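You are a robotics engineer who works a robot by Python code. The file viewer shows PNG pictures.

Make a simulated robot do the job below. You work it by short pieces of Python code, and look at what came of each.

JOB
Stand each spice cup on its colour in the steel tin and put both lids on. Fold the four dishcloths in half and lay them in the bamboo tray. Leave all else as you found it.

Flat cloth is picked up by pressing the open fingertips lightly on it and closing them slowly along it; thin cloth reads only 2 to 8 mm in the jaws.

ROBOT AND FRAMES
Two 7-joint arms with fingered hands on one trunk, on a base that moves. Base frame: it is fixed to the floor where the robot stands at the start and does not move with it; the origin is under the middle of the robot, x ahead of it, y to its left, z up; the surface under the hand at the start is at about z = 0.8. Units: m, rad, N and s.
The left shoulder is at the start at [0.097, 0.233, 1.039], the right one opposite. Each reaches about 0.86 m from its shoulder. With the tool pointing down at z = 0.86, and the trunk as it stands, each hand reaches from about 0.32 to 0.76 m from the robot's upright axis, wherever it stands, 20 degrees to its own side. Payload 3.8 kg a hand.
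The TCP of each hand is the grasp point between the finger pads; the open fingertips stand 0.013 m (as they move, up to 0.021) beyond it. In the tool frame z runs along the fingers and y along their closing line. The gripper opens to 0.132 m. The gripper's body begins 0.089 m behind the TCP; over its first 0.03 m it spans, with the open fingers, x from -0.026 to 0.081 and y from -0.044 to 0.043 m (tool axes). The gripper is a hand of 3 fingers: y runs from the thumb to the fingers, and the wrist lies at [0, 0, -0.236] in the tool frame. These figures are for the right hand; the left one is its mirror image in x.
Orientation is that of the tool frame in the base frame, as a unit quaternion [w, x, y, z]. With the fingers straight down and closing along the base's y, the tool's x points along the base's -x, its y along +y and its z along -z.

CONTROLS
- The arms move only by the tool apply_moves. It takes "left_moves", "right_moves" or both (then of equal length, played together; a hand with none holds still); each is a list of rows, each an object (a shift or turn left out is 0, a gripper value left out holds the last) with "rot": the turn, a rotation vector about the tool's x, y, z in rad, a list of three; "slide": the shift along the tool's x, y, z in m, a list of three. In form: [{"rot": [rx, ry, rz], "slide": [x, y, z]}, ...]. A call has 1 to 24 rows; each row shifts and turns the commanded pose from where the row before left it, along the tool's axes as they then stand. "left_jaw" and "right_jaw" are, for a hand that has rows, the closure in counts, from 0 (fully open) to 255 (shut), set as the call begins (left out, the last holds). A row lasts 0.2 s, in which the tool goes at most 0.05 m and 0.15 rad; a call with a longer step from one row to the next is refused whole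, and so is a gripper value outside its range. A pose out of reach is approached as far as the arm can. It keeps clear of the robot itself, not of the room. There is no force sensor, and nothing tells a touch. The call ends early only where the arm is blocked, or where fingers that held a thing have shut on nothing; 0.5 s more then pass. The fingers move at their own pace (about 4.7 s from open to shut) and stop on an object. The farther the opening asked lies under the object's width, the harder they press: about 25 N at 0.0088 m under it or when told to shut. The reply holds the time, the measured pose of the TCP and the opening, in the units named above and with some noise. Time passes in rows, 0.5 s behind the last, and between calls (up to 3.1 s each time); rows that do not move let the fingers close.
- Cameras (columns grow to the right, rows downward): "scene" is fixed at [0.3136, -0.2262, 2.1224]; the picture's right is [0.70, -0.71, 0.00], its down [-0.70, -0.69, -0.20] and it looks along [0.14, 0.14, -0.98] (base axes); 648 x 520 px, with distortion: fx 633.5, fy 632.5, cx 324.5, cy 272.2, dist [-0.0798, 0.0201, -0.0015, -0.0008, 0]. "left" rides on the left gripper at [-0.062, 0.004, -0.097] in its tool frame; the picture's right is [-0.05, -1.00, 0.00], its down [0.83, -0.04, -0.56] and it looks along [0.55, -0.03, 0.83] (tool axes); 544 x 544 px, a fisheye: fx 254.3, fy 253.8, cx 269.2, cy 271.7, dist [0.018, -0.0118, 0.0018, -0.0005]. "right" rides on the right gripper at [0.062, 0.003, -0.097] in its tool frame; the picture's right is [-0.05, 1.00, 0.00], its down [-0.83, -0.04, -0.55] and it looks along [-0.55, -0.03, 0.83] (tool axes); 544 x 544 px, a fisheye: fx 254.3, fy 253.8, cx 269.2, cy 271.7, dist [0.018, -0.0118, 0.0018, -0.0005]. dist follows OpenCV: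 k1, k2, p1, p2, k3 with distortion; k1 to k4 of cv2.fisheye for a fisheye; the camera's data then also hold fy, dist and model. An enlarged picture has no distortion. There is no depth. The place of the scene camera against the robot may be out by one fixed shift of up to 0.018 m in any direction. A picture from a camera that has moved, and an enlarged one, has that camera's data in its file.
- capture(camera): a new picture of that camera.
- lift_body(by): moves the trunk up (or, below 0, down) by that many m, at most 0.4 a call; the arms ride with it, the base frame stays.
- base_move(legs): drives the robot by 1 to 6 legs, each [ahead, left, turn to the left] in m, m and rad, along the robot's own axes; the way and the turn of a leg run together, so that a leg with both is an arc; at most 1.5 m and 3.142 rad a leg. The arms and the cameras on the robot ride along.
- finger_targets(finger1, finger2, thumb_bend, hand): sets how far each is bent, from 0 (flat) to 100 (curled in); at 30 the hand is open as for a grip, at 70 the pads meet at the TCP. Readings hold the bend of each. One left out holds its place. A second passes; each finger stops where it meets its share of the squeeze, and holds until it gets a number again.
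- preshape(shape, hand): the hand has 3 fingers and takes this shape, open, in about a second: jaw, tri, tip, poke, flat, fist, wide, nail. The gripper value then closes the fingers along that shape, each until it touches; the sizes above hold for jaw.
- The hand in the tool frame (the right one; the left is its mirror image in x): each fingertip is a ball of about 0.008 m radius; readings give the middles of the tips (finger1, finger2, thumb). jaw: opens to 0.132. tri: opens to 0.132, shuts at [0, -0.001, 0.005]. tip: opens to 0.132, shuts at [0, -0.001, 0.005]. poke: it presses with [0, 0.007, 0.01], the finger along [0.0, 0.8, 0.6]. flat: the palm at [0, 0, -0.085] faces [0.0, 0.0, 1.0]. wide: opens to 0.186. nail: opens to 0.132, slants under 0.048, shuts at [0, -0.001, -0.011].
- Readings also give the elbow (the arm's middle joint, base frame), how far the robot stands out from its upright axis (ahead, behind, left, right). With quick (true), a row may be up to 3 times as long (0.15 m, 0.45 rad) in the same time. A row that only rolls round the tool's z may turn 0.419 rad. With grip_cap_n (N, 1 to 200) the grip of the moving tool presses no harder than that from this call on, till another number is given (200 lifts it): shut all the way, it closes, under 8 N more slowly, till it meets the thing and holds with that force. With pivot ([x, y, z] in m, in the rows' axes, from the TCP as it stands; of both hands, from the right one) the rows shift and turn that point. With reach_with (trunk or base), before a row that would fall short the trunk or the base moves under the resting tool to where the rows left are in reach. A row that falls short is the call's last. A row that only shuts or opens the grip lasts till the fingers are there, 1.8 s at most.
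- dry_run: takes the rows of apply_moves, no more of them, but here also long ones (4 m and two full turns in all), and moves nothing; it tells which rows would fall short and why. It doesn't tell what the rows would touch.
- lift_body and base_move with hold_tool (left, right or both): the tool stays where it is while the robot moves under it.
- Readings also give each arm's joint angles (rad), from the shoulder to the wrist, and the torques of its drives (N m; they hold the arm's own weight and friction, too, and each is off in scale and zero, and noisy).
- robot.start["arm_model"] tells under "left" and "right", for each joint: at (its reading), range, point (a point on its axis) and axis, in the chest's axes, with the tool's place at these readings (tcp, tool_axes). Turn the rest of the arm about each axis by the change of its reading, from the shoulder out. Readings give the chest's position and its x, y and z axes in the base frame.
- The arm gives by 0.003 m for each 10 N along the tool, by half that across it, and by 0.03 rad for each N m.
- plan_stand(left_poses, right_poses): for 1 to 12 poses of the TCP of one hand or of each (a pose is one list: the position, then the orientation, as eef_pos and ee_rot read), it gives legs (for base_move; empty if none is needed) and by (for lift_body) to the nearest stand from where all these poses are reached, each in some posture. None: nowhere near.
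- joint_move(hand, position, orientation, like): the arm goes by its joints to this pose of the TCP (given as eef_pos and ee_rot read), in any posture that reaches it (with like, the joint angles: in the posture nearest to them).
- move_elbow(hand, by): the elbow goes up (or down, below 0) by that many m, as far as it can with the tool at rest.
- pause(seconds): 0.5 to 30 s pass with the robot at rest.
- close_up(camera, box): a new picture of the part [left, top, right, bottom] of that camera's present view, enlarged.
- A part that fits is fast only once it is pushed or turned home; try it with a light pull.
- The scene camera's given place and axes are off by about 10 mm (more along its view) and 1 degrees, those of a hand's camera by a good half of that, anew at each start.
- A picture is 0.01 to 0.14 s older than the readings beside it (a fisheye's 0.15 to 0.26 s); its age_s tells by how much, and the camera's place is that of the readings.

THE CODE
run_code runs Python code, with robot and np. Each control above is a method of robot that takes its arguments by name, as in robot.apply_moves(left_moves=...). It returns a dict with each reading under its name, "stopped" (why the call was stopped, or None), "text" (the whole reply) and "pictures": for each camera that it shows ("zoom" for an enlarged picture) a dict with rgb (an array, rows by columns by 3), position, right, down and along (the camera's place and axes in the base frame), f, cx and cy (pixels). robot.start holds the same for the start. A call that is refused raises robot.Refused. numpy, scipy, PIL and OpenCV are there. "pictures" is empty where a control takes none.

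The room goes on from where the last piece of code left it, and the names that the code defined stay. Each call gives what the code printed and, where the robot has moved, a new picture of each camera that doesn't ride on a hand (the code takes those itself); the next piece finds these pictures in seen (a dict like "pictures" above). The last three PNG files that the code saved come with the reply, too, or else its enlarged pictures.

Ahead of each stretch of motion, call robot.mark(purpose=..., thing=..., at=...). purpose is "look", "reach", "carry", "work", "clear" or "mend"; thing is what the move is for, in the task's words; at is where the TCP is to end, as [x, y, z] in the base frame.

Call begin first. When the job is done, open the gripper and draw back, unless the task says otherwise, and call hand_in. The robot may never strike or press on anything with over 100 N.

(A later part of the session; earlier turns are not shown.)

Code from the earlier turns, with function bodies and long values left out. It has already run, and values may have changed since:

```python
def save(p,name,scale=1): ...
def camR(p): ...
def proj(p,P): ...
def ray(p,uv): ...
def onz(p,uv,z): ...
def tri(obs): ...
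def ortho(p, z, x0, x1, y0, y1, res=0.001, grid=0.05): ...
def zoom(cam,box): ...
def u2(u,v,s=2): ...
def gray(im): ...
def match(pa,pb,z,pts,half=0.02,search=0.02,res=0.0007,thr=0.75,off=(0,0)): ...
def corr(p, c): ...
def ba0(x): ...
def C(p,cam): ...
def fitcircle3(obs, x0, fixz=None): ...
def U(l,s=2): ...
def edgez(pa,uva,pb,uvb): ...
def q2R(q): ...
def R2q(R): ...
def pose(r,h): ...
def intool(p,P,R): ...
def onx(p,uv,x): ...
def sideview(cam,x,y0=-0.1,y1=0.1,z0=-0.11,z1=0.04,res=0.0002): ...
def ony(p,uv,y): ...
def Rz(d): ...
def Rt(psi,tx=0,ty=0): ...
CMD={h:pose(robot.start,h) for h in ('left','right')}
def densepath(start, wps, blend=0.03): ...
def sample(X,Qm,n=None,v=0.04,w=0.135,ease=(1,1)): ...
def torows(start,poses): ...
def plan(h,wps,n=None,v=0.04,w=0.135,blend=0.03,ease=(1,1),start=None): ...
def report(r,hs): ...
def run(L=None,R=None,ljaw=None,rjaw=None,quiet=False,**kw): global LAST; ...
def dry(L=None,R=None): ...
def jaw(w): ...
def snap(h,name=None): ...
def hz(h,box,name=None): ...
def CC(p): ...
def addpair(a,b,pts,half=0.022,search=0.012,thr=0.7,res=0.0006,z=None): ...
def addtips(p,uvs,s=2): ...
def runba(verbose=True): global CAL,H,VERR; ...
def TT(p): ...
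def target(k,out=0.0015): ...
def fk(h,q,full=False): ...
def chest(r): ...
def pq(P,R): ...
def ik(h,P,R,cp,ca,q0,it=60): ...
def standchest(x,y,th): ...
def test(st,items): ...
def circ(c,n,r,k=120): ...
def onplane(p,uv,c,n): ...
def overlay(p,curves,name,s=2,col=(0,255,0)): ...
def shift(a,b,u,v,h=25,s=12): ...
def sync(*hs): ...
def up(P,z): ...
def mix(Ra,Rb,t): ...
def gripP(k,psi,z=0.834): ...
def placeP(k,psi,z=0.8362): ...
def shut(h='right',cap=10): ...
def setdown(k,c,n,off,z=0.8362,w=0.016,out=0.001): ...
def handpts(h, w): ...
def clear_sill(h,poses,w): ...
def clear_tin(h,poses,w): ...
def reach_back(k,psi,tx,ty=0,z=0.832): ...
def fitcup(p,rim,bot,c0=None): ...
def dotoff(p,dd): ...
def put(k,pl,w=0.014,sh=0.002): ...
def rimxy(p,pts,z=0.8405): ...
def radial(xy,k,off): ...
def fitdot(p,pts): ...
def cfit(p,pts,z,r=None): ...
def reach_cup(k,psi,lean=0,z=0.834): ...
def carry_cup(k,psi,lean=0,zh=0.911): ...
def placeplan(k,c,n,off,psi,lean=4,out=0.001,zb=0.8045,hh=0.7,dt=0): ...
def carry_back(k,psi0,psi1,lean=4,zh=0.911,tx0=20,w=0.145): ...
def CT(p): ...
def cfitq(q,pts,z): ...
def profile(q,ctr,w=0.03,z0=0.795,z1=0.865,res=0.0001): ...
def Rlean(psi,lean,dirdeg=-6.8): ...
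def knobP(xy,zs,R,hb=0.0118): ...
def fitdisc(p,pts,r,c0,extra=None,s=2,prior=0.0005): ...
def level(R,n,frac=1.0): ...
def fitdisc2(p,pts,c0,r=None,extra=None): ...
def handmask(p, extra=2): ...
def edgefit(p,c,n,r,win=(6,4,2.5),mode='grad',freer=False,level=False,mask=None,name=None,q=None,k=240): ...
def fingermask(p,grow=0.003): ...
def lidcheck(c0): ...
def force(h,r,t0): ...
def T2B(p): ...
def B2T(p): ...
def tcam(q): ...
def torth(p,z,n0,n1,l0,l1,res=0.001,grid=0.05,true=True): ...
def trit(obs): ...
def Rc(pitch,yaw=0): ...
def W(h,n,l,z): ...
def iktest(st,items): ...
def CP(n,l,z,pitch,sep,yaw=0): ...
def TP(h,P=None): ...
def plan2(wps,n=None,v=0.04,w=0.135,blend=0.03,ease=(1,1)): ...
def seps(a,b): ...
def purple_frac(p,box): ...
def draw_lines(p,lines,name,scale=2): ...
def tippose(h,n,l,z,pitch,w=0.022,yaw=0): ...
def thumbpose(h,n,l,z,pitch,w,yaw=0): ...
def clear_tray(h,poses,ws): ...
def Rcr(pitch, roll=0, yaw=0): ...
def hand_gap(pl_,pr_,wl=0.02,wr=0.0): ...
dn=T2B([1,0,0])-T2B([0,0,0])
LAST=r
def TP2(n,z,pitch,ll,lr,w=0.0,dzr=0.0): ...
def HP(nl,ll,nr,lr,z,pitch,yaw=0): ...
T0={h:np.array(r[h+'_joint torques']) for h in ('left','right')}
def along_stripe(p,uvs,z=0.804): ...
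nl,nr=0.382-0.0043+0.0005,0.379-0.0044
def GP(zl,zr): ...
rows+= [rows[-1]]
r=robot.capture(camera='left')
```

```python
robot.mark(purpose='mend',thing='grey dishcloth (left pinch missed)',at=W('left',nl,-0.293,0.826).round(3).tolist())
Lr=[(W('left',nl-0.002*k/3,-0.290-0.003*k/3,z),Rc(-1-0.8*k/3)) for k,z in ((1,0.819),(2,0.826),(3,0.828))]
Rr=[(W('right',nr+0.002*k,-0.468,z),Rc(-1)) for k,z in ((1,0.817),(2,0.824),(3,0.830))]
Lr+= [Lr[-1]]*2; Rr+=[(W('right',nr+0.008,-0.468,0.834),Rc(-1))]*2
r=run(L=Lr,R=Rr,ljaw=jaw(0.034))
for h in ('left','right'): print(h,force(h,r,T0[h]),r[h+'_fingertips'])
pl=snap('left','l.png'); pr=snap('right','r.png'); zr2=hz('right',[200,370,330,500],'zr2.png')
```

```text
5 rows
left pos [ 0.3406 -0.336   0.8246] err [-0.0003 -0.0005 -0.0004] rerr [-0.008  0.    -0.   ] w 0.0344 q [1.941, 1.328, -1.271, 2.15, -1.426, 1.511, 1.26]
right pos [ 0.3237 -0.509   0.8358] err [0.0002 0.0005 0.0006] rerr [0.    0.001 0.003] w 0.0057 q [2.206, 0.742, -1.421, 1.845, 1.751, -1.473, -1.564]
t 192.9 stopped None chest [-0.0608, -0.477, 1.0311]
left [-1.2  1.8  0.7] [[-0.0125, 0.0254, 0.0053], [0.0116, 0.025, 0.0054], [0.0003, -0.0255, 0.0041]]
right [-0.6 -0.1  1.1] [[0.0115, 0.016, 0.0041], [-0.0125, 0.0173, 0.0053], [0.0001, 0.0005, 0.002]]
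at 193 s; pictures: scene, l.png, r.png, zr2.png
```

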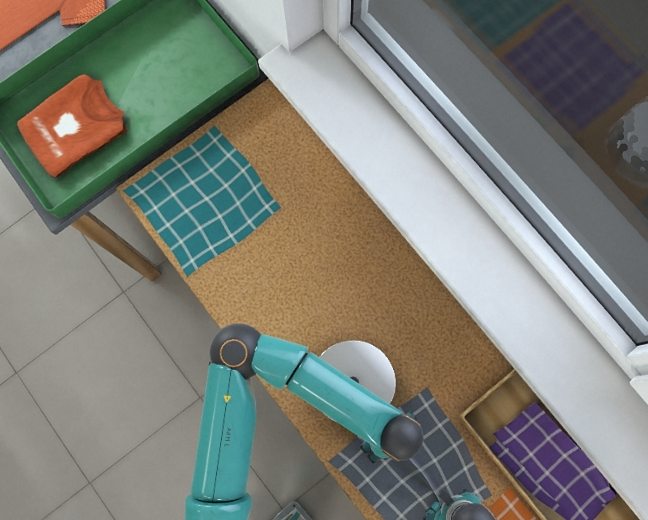

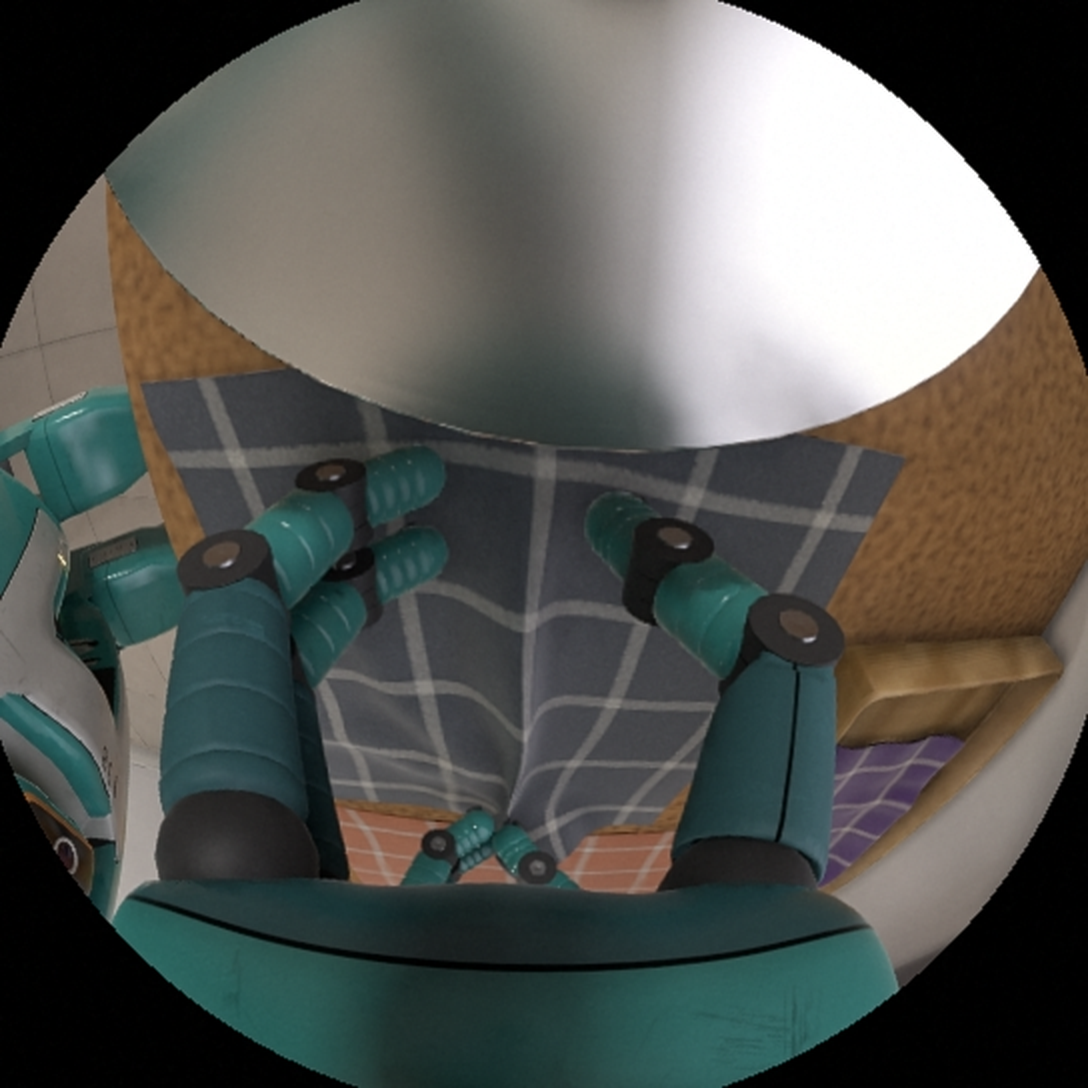

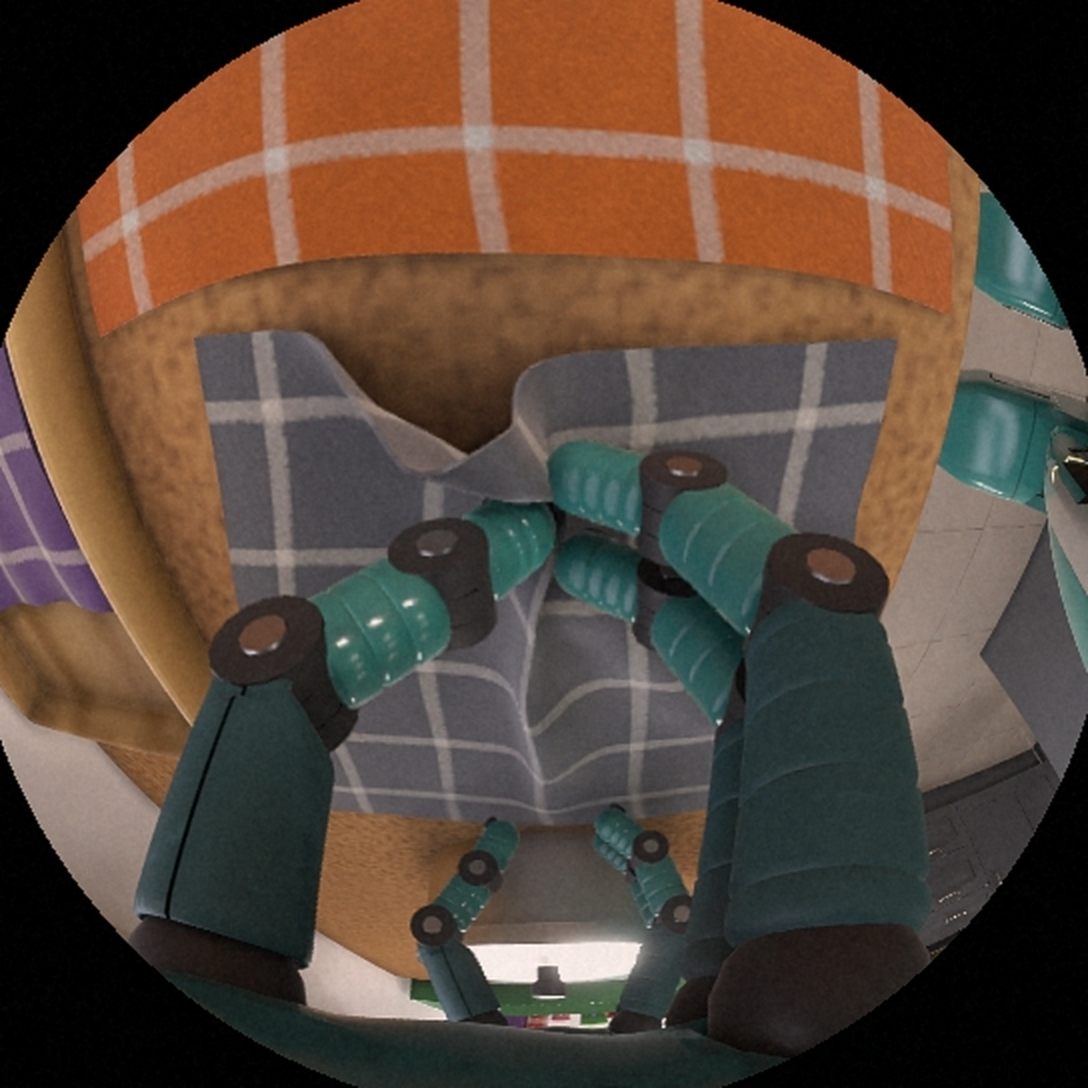

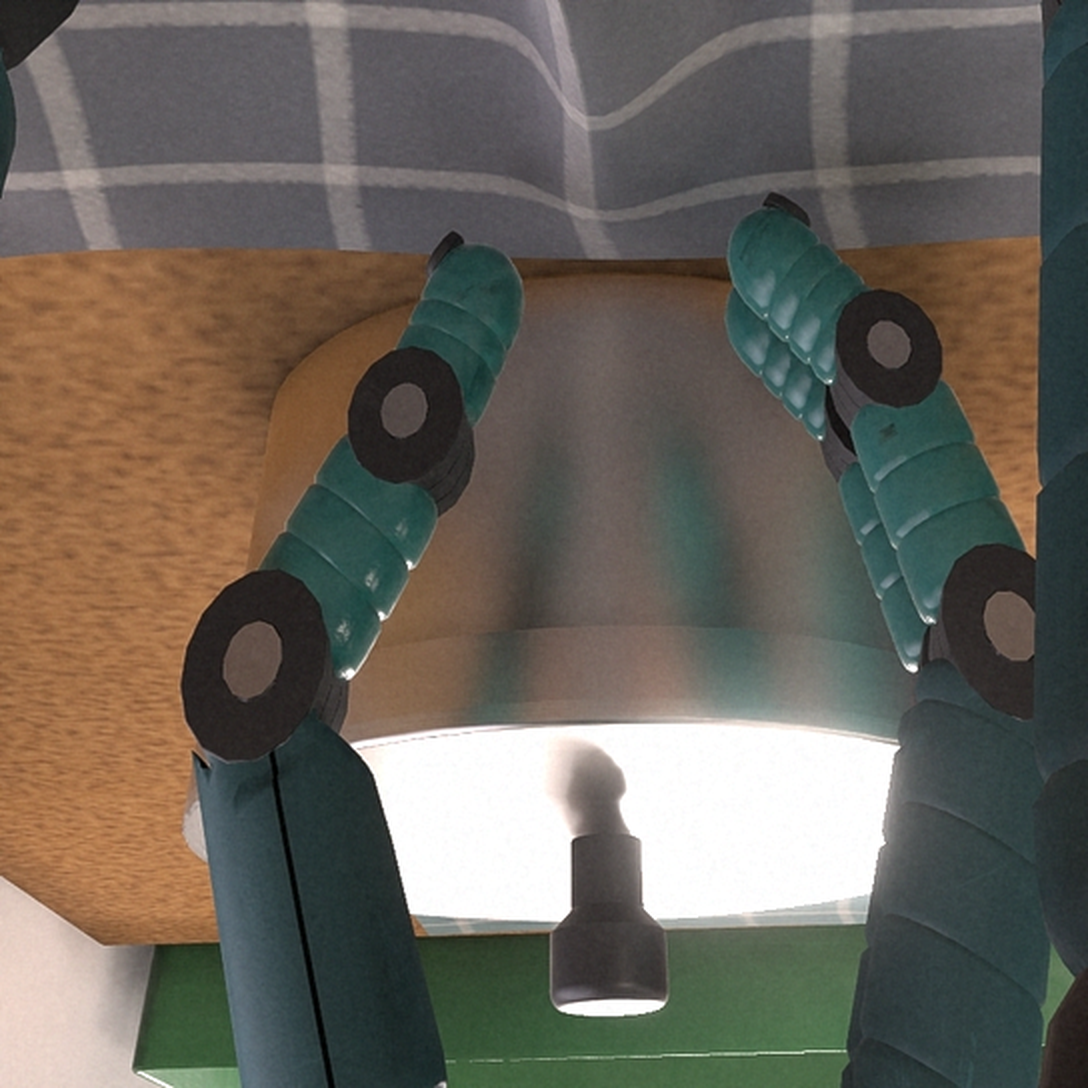

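```python
def tipsT(h,r=None):
    r=r or LAST; P,R_=pose(r,h); return np.array([B2T(P+R_@np.array(t)) for t in r[h+'_fingertips']])
print(tipsT('left').round(4)); print(tipsT('right').round(4))
P,R_=pose(LAST,'left'); print('tool z in T',B2T(R_[:,2]).round(4),'x',B2T(R_[:,0]).round(4))
zl=hz('left',[190,200,350,360],'zl.png')
def Z2(p,uv): return U([uv])
# crest points: stripe 1 and 2 crossings
zr2p=zr2
for a_,b_ in [((527,630),(597,125)),((540,466),(597,216))]:
    X,e=tri([(tcam(CC(pl)),U([a_])),(tcam(CC(zr2p)),U([b_]))]); print(X.round(4),np.round(e,4))
```

```text
[[ 0.3524 -0.2808  0.82  ]
 [ 0.3528 -0.3049  0.8201]
 [ 0.4033 -0.2936  0.8197]]
[[ 0.3656 -0.4786  0.832 ]
 [ 0.3643 -0.4546  0.8308]
 [ 0.3812 -0.4672  0.8338]]
tool z in T [-0.0307 -0.0075 -0.9995] x [-0.     -1.      0.0075]
[ 0.3804 -0.3311  0.8203] [0.0019 0.0019]
[ 0.3816 -0.2817  0.8107] [0.0013 0.0013]
at 193 s; pictures: zl.png
```

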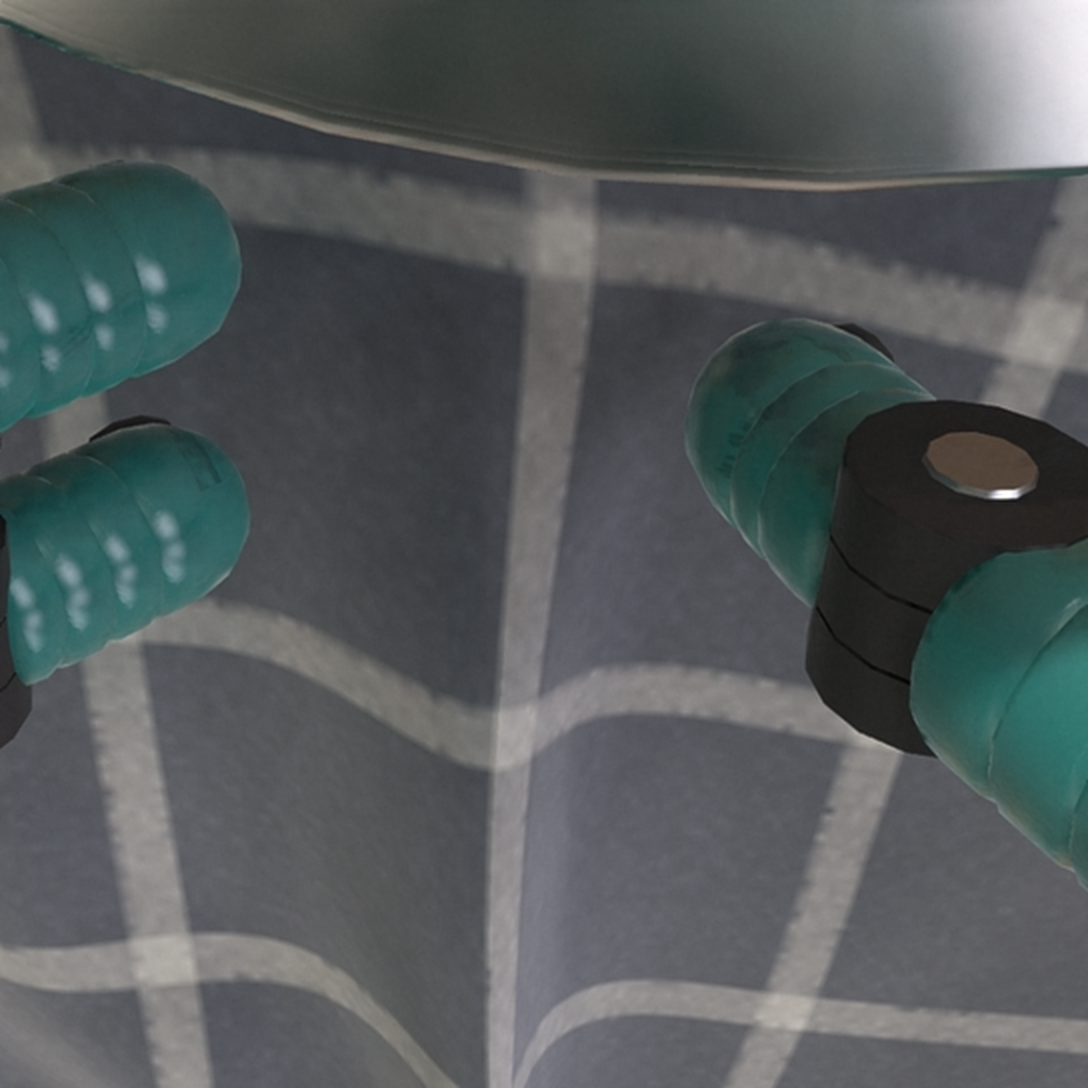

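```python
nl2=nl-0.002+0.003; ll2=-0.298
robot.mark(purpose='mend',thing='grey dishcloth (left pinch again)',at=W('left',nl2,ll2,0.8133).round(3).tolist())
Lr=[(W('left',nl2-0.001,ll2+0.002,0.825),Rc(-1.7)),(W('left',nl2,ll2,0.820),Rc(-1.6)),(W('left',nl2,ll2,0.8155),Rc(-1.6)),(W('left',nl2,ll2,0.8133),Rc(-1.6))]
Rr=[(W('right',nr+0.010,-0.467,0.841),Rc(-1))]+[(W('right',nr+0.011,-0.466,0.845),Rc(-1))]*3
r=run(L=Lr,R=Rr,ljaw=jaw(0.042))
for h in ('left','right'): print(h,force(h,r,T0[h]),r[h+'_fingertips'])
print(tipsT('left').round(4))
pl=snap('left'); pr=snap('right'); zr2=hz('right',[200,350,330,480],'zr2.png'); zl=hz('left',[190,200,350,360],'zl.png')
```

```text
4 rows
left pos [ 0.3432 -0.3414  0.8117] err [-0.     -0.0006  0.0014] rerr [-0.002 -0.005 -0.   ] w 0.0421 q [1.922, 1.3, -1.285, 2.143, -1.468, 1.497, 1.276]
right pos [ 0.3265 -0.5077  0.8462] err [-0.0002  0.0002  0.    ] rerr [ 0.    -0.002  0.003] w 0.0057 q [2.218, 0.742, -1.408, 1.827, 1.766, -1.491, -1.576]
t 194.0 stopped None chest [-0.0611, -0.477, 1.0312]
left [-1.7  0.7 -2.2] [[-0.0123, 0.0285, 0.0061], [0.0123, 0.0297, 0.005], [0.0008, -0.0307, 0.004]]
right [-1.4 -0.   0.9] [[0.0115, 0.016, 0.0041], [-0.0125, 0.0173, 0.0053], [0.0001, 0.0005, 0.002]]
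[[ 0.3526 -0.2861  0.8062]
 [ 0.3514 -0.3107  0.8074]
 [ 0.4118 -0.2992  0.807 ]]
at 194 s; pictures: scene, zr2.png, zl.png
```

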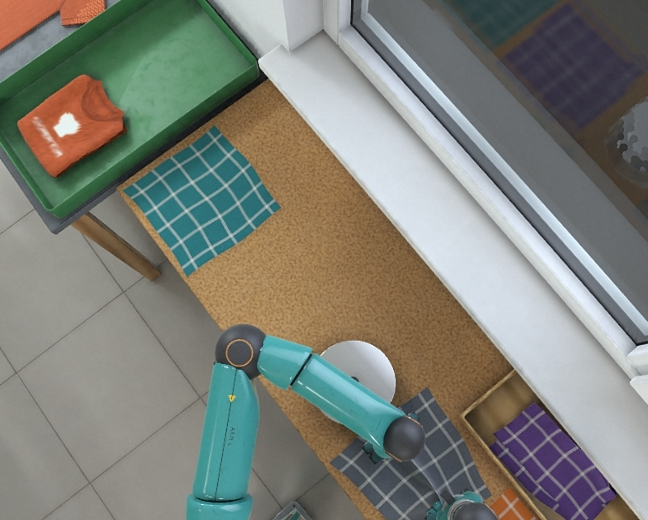

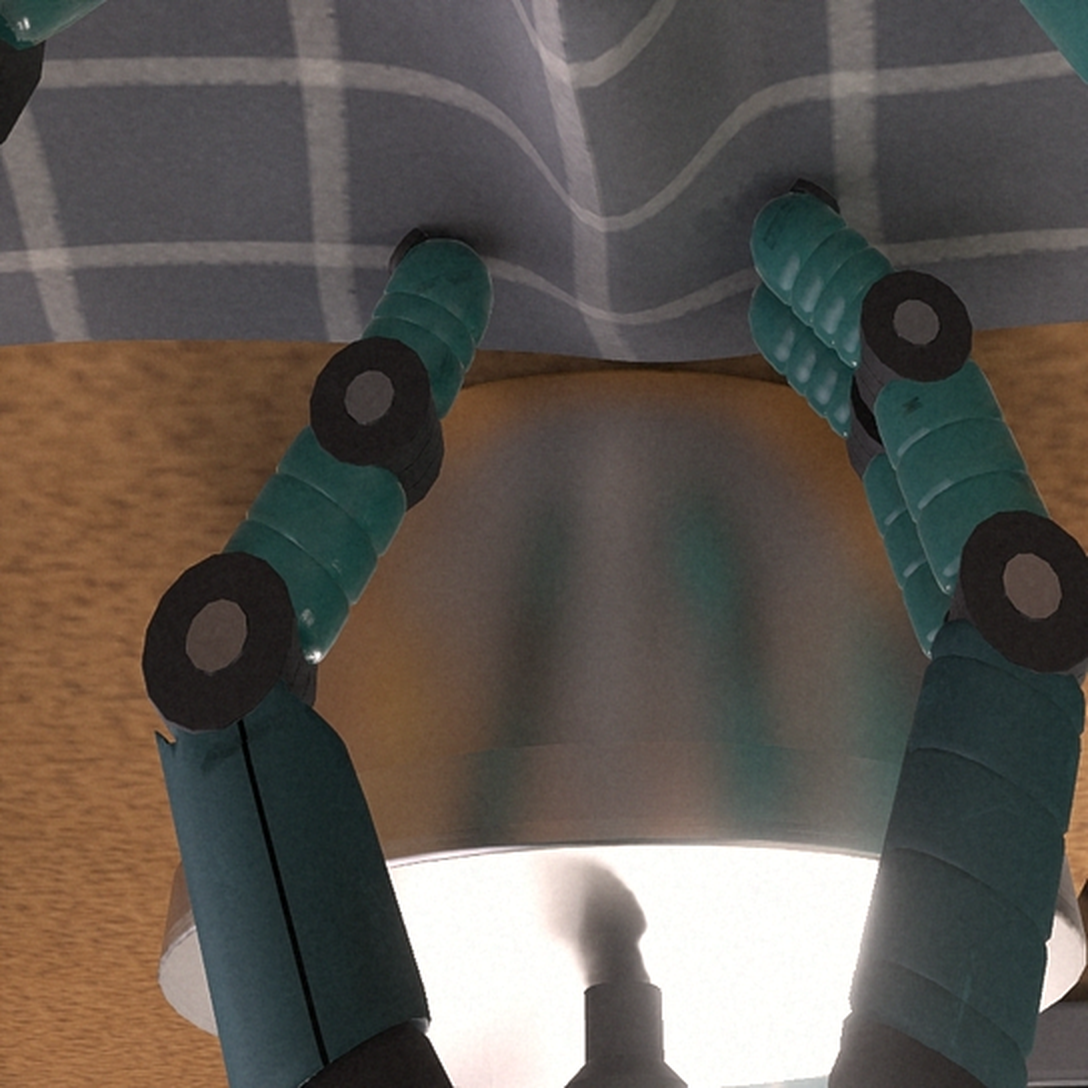

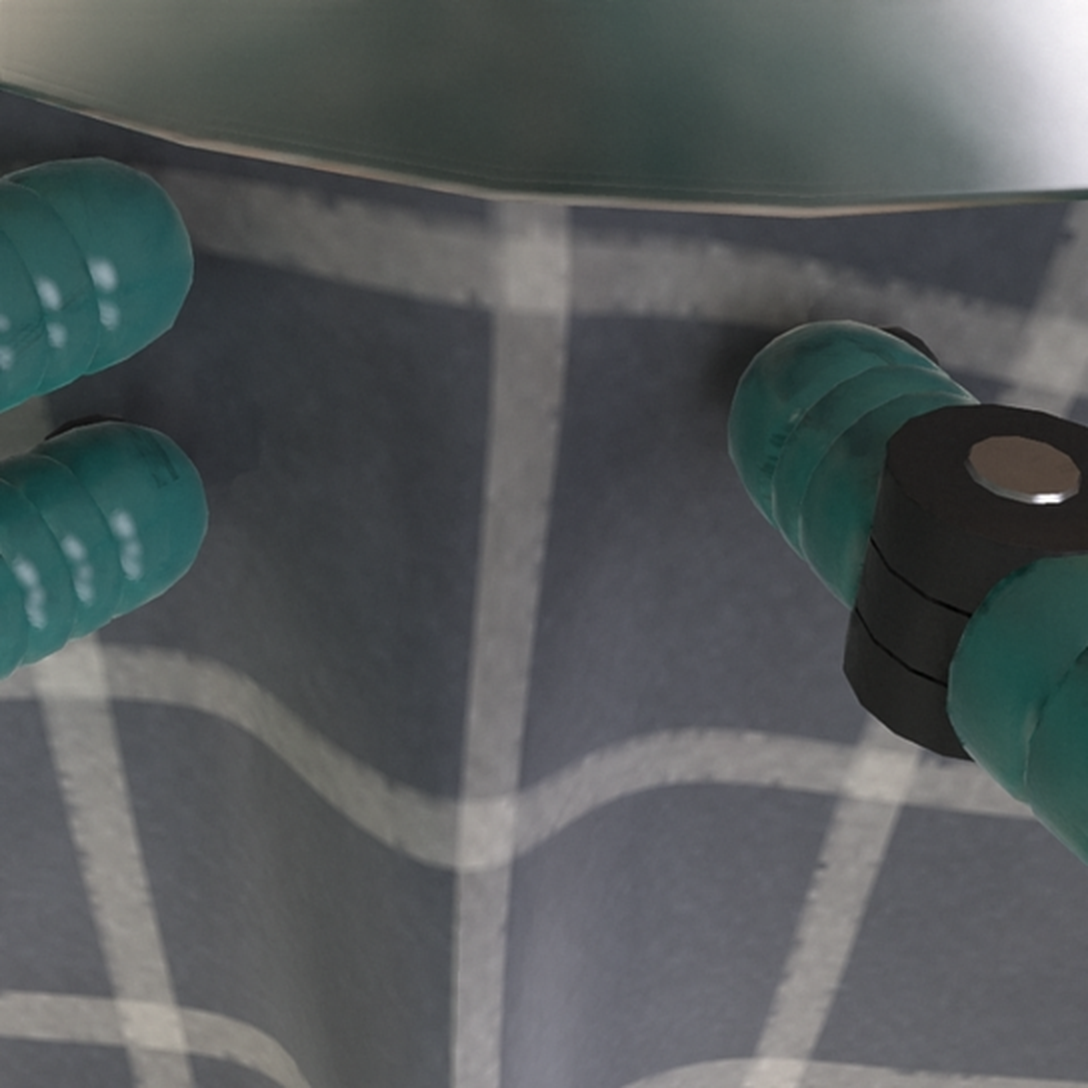

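```python
Lr=[(W('left',nl2,ll2,0.8133-0.0016*min(1,k/7)),Rc(-1.6)) for k in range(1,9)]
r=run(L=Lr,ljaw=255,grip_cap_n=25)
for h in ('left',): print(h,force(h,r,T0[h]),r[h+'_fingertips'])
print(tipsT('left').round(4))
pl=snap('left'); pr=snap('right'); zr2=hz('right',[200,350,330,480],'zr2.png'); zl=hz('left',[190,200,350,360],'zl.png')
```

```text
8 rows
left pos [ 0.3427 -0.3411  0.8097] err [-0.0005 -0.0003  0.001 ] rerr [-0.    -0.004 -0.   ] w 0.0081 q [1.918, 1.299, -1.286, 2.143, -1.47, 1.497, 1.278]
t 197.7 stopped None chest [-0.061, -0.4771, 1.0312]
left [-0.7  1.6 -0.2] [[-0.0121, -0.0004, 0.0026], [0.0112, -0.0028, 0.0026], [0.0001, -0.0169, 0.0015]]
[[ 0.381  -0.286   0.8071]
 [ 0.3834 -0.3093  0.807 ]
 [ 0.3975 -0.2982  0.8078]]
at 198 s; pictures: scene, zr2.png, zl.png
```

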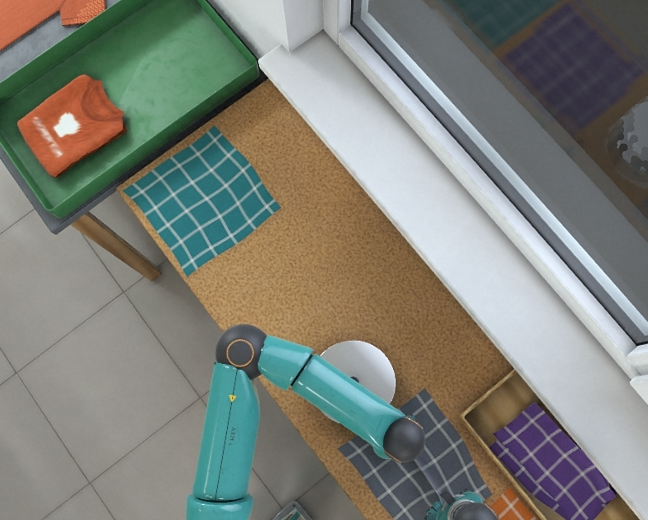

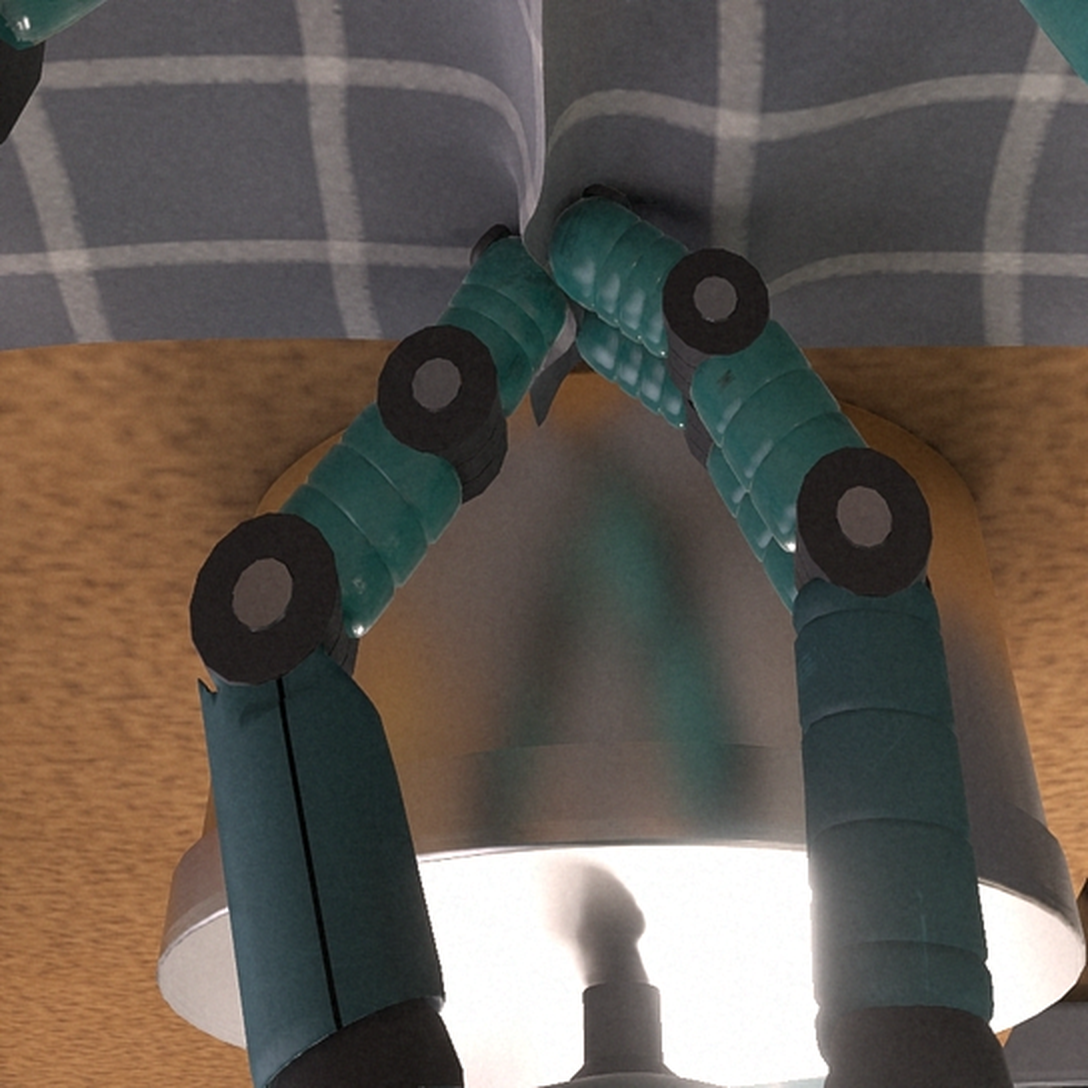

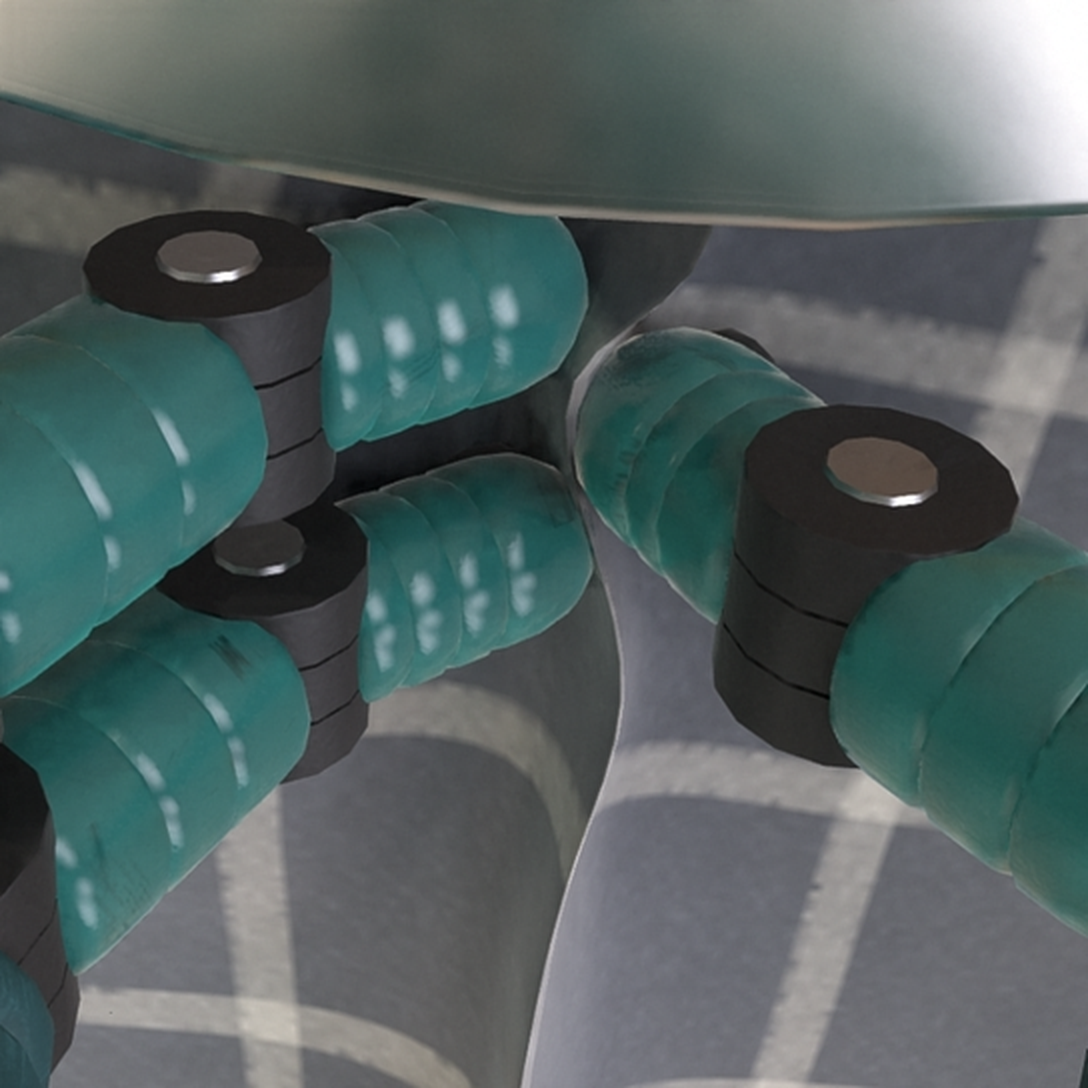

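```python
def pinch_y(h,r=None):
    t=np.array((r or LAST)[h+'_fingertips']); return (t[:2,1].mean()+t[2,1])/2
PY={h:pinch_y(h) for h in ('left','right')}; print(PY)
def PP(n,l,z,pitch,sep,yaw=0,dzl=0,dnl=0):
    (Pl,Rl),(Pr,Rr_)=CP(n,l,z,pitch,sep,yaw)
    return (Pl-Rl[:,1]*PY['left']+np.array([0,0,dzl])+dn*dnl,Rl),(Pr-Rr_[:,1]*PY['right'],Rr_)
SEP=0.169
wps=[PP(0.384,-0.388,0.865,0,SEP),PP(0.388,-0.40,0.935,8,SEP),PP(0.41,-0.47,0.965,22,SEP),PP(0.448,-0.5615,0.958,33,SEP)]
a,b=plan2(wps,v=0.028,blend=0.03)
print(len(a),seps(a,b)); print([np.round(TP('left',p[0]),3).tolist() for p in a]); print([np.round(TP('right',p[0]),3).tolist() for p in b])
print(clear_tin('left',a,0.005)); print(dry(L=a,R=b)['text'][:100])
```

```text
{'left': np.float64(-0.00925), 'right': np.float64(0.008575)}
13 [173.1 175.5 175.9 176.4 181.8 183.6 181.3 179.1 176.8 174.5 172.3 170.7 169.9]
[[0.378, -0.299, 0.823], [0.376, -0.301, 0.845], [0.376, -0.305, 0.871], [0.377, -0.309, 0.896], [0.379, -0.316, 0.921], [0.384, -0.333, 0.94], [0.392, -0.356, 0.95], [0.4, -0.379, 0.957], [0.409, -0.403, 0.959], [0.419, -0.427, 0.958], [0.429, -0.451, 0.955], [0.437, -0.469, 0.954], [0.44, -0.477, 0.953]]
[[0.389, -0.469, 0.855], [0.393, -0.474, 0.873], [0.394, -0.478, 0.896], [0.396, -0.483, 0.919], [0.4, -0.496, 0.938], [0.406, -0.515, 0.95], [0.412, -0.535, 0.959], [0.419, -0.557, 0.965], [0.428, -0.579, 0.967], [0.437, -0.6, 0.965], [0.445, -0.622, 0.964], [0.452, -0.638, 0.963], [0.455, -0.646, 0.963]]
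[ 33  35  39  46  64  88 111 135 157 178 199 213 218]
every row is in reach
left fingertips at the last pose, as now bent (base frame): [[0.386, -0.514, 0.948], [0.385, -0.538, 0.949], [0.398, -0.527, 0.958]]
right fingertips at the last pose, as now bent (base frame): [[0.363, -0.705, 0.952], [0.365, -0.681, 0.95], [0.375, -0.695, 0.962]]
every row is in reach
left fingertips at the last pose, as now bent (base frame): [[0.386, -0.514, 0
at 198 s; pictures: scene
```

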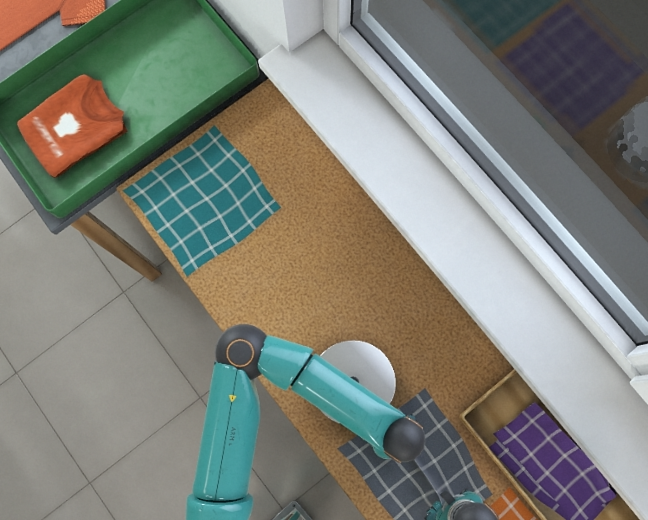

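```python
def pinchT(h,p=None):
    P,R_=p or CMD[h]; return TP(h,P+R_[:,1]*PY[h])
def curC():
    A,B=pinchT('left'),pinchT('right'); zs=[B2T(CMD[h][1][:,2]) for h in ('left','right')]
    pit=[np.degrees(np.arctan2(z[0],-z[2])) for z in zs]
    return np.r_[(A+B)/2,np.mean(pit),A[1]-B[1],A[0]-B[0],A[2]-B[2],pit[0]-pit[1]]
def fromC(c):
    out=[]
    for h,s in (('left',0.5),('right',-0.5)):
        R_=Rc(c[3]+s*c[7]); out.append((W(h,c[0]+s*c[5],c[1]+s*c[4],c[2]+s*c[6])-R_[:,1]*PY[h],R_))
    return out
def planC(wps,v=0.028,smooth=0.02,ease=(1,1),start=None,n=None):
    pts=[curC() if start is None else start]+[np.r_[w,np.zeros(8-len(w))] for w in wps]; pts=np.array(pts,float)
    seg=np.maximum(np.linalg.norm(np.diff(pts[:,:3],axis=0),axis=1)+np.abs(np.diff(pts[:,6]))/2,np.radians(np.abs(np.diff(pts[:,3])))*v/0.13)
    s=np.r_[0,np.cumsum(seg)]; ds=0.001; ss=np.linspace(0,s[-1],int(s[-1]/ds)+2)
    D=np.stack([np.interp(ss,s,pts[:,k]) for k in range(8)],1); m=min(int(smooth/ds),len(D)-1)
    if m>1:
        E=np.vstack([2*D[0]-D[m:0:-1],D,2*D[-1]-D[-2:-m-2:-1]]); ker=np.hanning(2*m+1); ker/=ker.sum()
        D=np.stack([np.convolve(E[:,k],ker,'valid') for k in range(8)],1)
    n=n or int(np.ceil(s[-1]/v+0.6*(ease[0]+ease[1]))); wt=np.ones(n)
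    if ease[0] and n>2: wt[0]=0.45; wt[1]=0.85
    if ease[1] and n>3: wt[-1]=0.4; wt[-2]=0.8
    u=np.cumsum(wt)/wt.sum()*s[-1]
    C=np.stack([np.interp(u,ss,D[:,k]) for k in range(8)],1); Pp=[fromC(c) for c in C]
    return [p[0] for p in Pp],[p[1] for p in Pp],C
print(curC().round(4))
a,b,C=planC([(0.384,-0.388,0.868,0,SEP),(0.388,-0.398,0.945,9,SEP),(0.41,-0.47,0.966,22,SEP),(0.448,-0.5615,0.958,33,SEP)],v=0.03)
print(C.round(3)); print(clear_tin('left',a,0.005)); d=dry(L=a,R=b); print(d['text'][:60])
if 'every row' in d['text']:
    robot.mark(purpose='carry',thing='grey dishcloth',at=a[-1][0].round(3).tolist())
    r=run(L=a,R=b)
    for h in ('left','right'): print(h,pinch_y(h),r[h+'_fingertips'])
    pl=snap('left','l.png'); pr=snap('right','r.png')
```

```text
[ 0.3827 -0.382   0.8283 -1.3     0.168   0.0114 -0.0337 -0.6   ]
[[ 0.383 -0.383  0.838 -0.995  0.168  0.009 -0.026 -0.459]
 [ 0.384 -0.386  0.855 -0.418  0.169  0.004 -0.011 -0.193]
 [ 0.385 -0.389  0.879  1.331  0.169  0.    -0.    -0.001]
 [ 0.386 -0.393  0.909  4.762  0.169  0.     0.     0.   ]
 [ 0.388 -0.398  0.938  8.238  0.169  0.     0.     0.   ]
 [ 0.394 -0.419  0.951 12.805  0.169  0.     0.     0.   ]
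 [ 0.403 -0.446  0.959 17.753  0.169  0.     0.     0.   ]
 [ 0.412 -0.474  0.965 22.393  0.169  0.     0.     0.   ]
 [ 0.423 -0.501  0.963 25.758  0.169  0.     0.     0.   ]
 [ 0.434 -0.529  0.961 29.05   0.169  0.     0.     0.   ]
 [ 0.443 -0.551  0.959 31.683  0.169  0.     0.     0.   ]
 [ 0.448 -0.562  0.958 33.     0.169  0.     0.     0.   ]]
[ 33  36  39  51  72  95 120 146 169 193 212 218]
every row is in reach
left fingertips at the last pose, as now bent (base frame): [[0.386, -0.514, 0.948], [0.385, -0.538, 0.949], [0.398, -0.527, 0.958]]
right fingertips at the last pose, as now bent (base frame): [[0.363, -0.705, 0.952], [0.365, -0.681, 0.95], [0.375, -0.695, 0.962]]
every row is in reach
left fingertips at the last pose, as n
12 rows
left pos [ 0.3825 -0.5262  0.95  ] err [-0.0002 -0.0004  0.    ] rerr [-0.002  0.003  0.   ] w 0.0049 q [2.339, 0.819, -1.293, 2.054, -1.792, 1.656, 1.735]
right pos [ 0.3752 -0.6951  0.9634] err [ 0.0007 -0.0002 -0.0005] rerr [-0.003  0.006  0.004] w 0.0057 q [2.328, 1.389, -1.342, 2.276, 1.431, -1.487, -1.709]
t 200.5 stopped None chest [-0.0605, -0.4772, 1.0296]
left -0.00995 [[-0.0121, -0.0046, 0.0016], [0.0135, -0.0032, 0.0033], [0.0003, -0.016, 0.0024]]
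right 0.008575 [[0.0115, 0.016, 0.0041], [-0.0125, 0.0173, 0.0053], [0.0001, 0.0005, 0.002]]
at 201 s; pictures: scene, l.png, r.png
```

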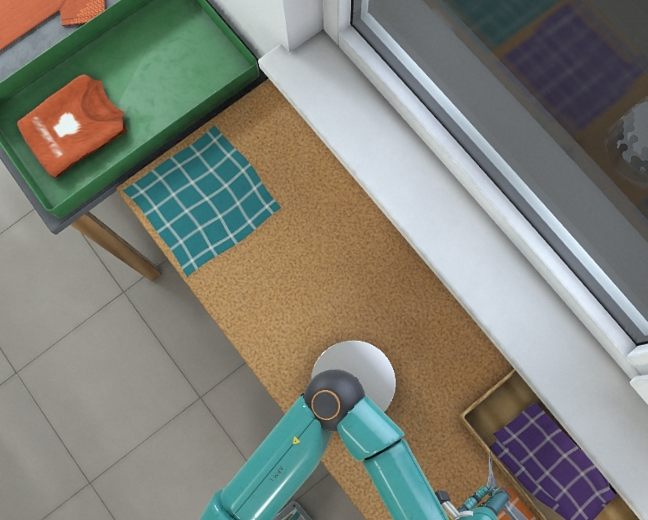

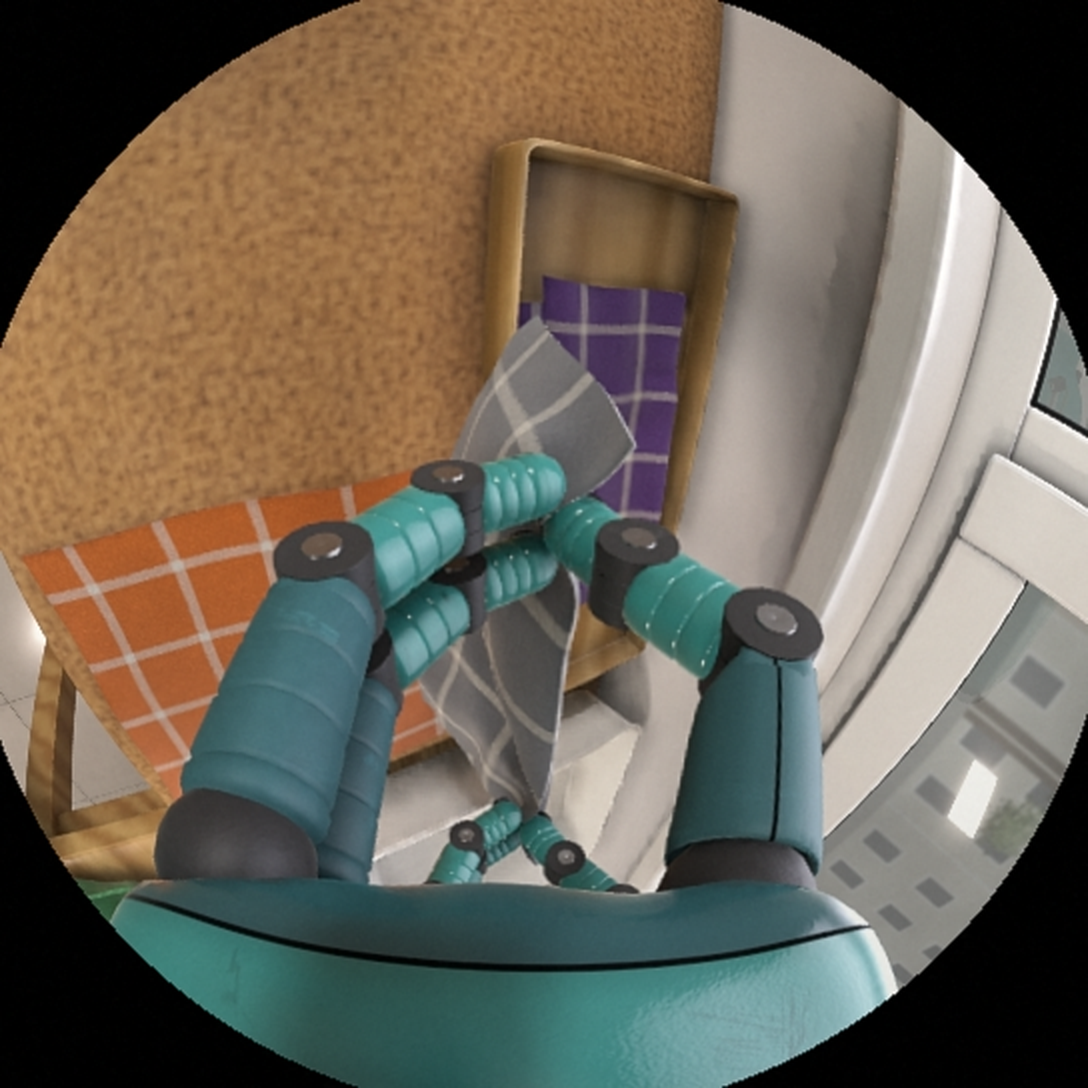

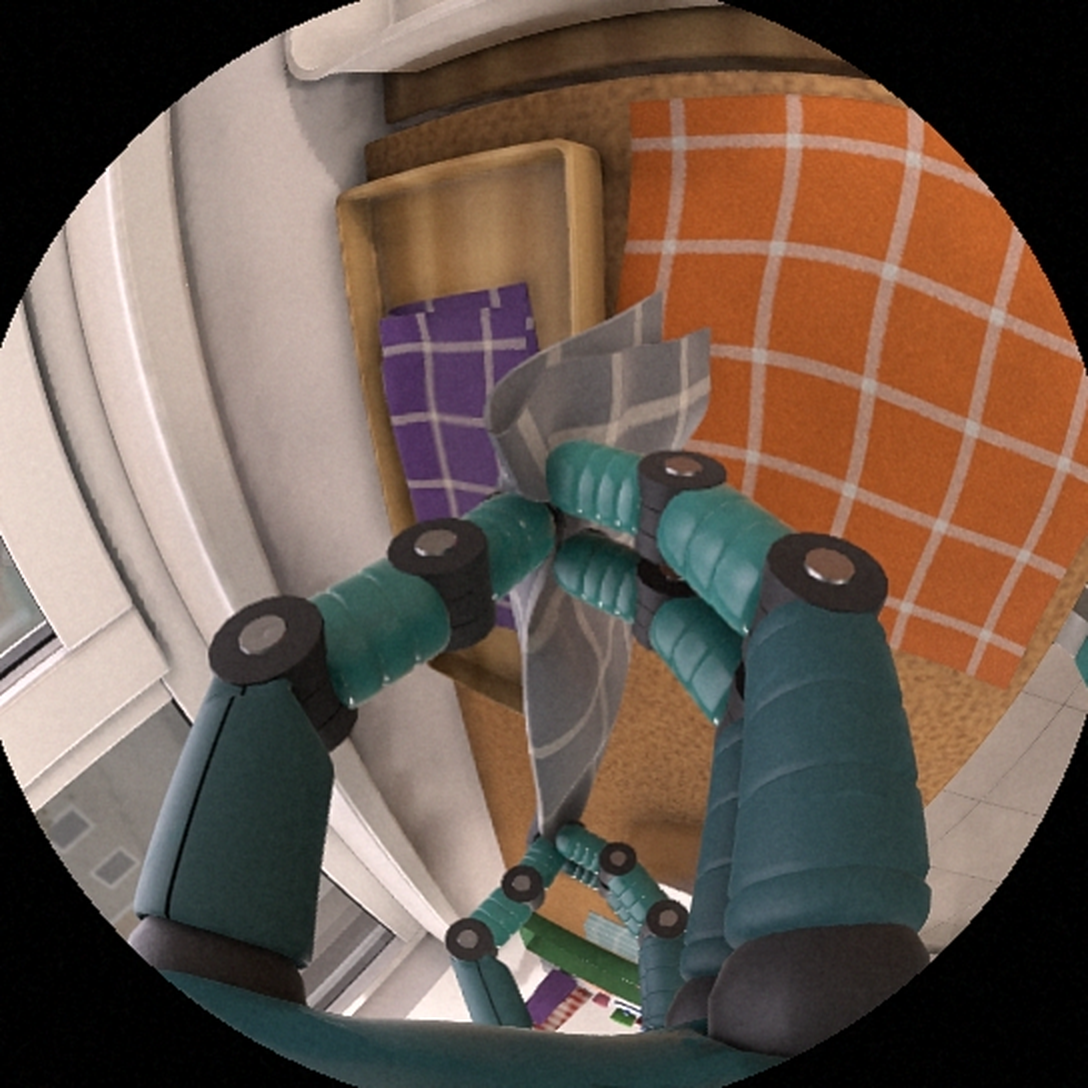

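```python
zs=zoom('scene',[450,430,560,520]); zs['hand']='scene'; save(zs,'zs.png',1.5)
zl=hz('left',[210,140,340,270],'zl.png'); zr=hz('right',[230,130,370,270],'zr.png')
```

```text
at 202 s; pictures: zs.png, zl.png, zr.png
```

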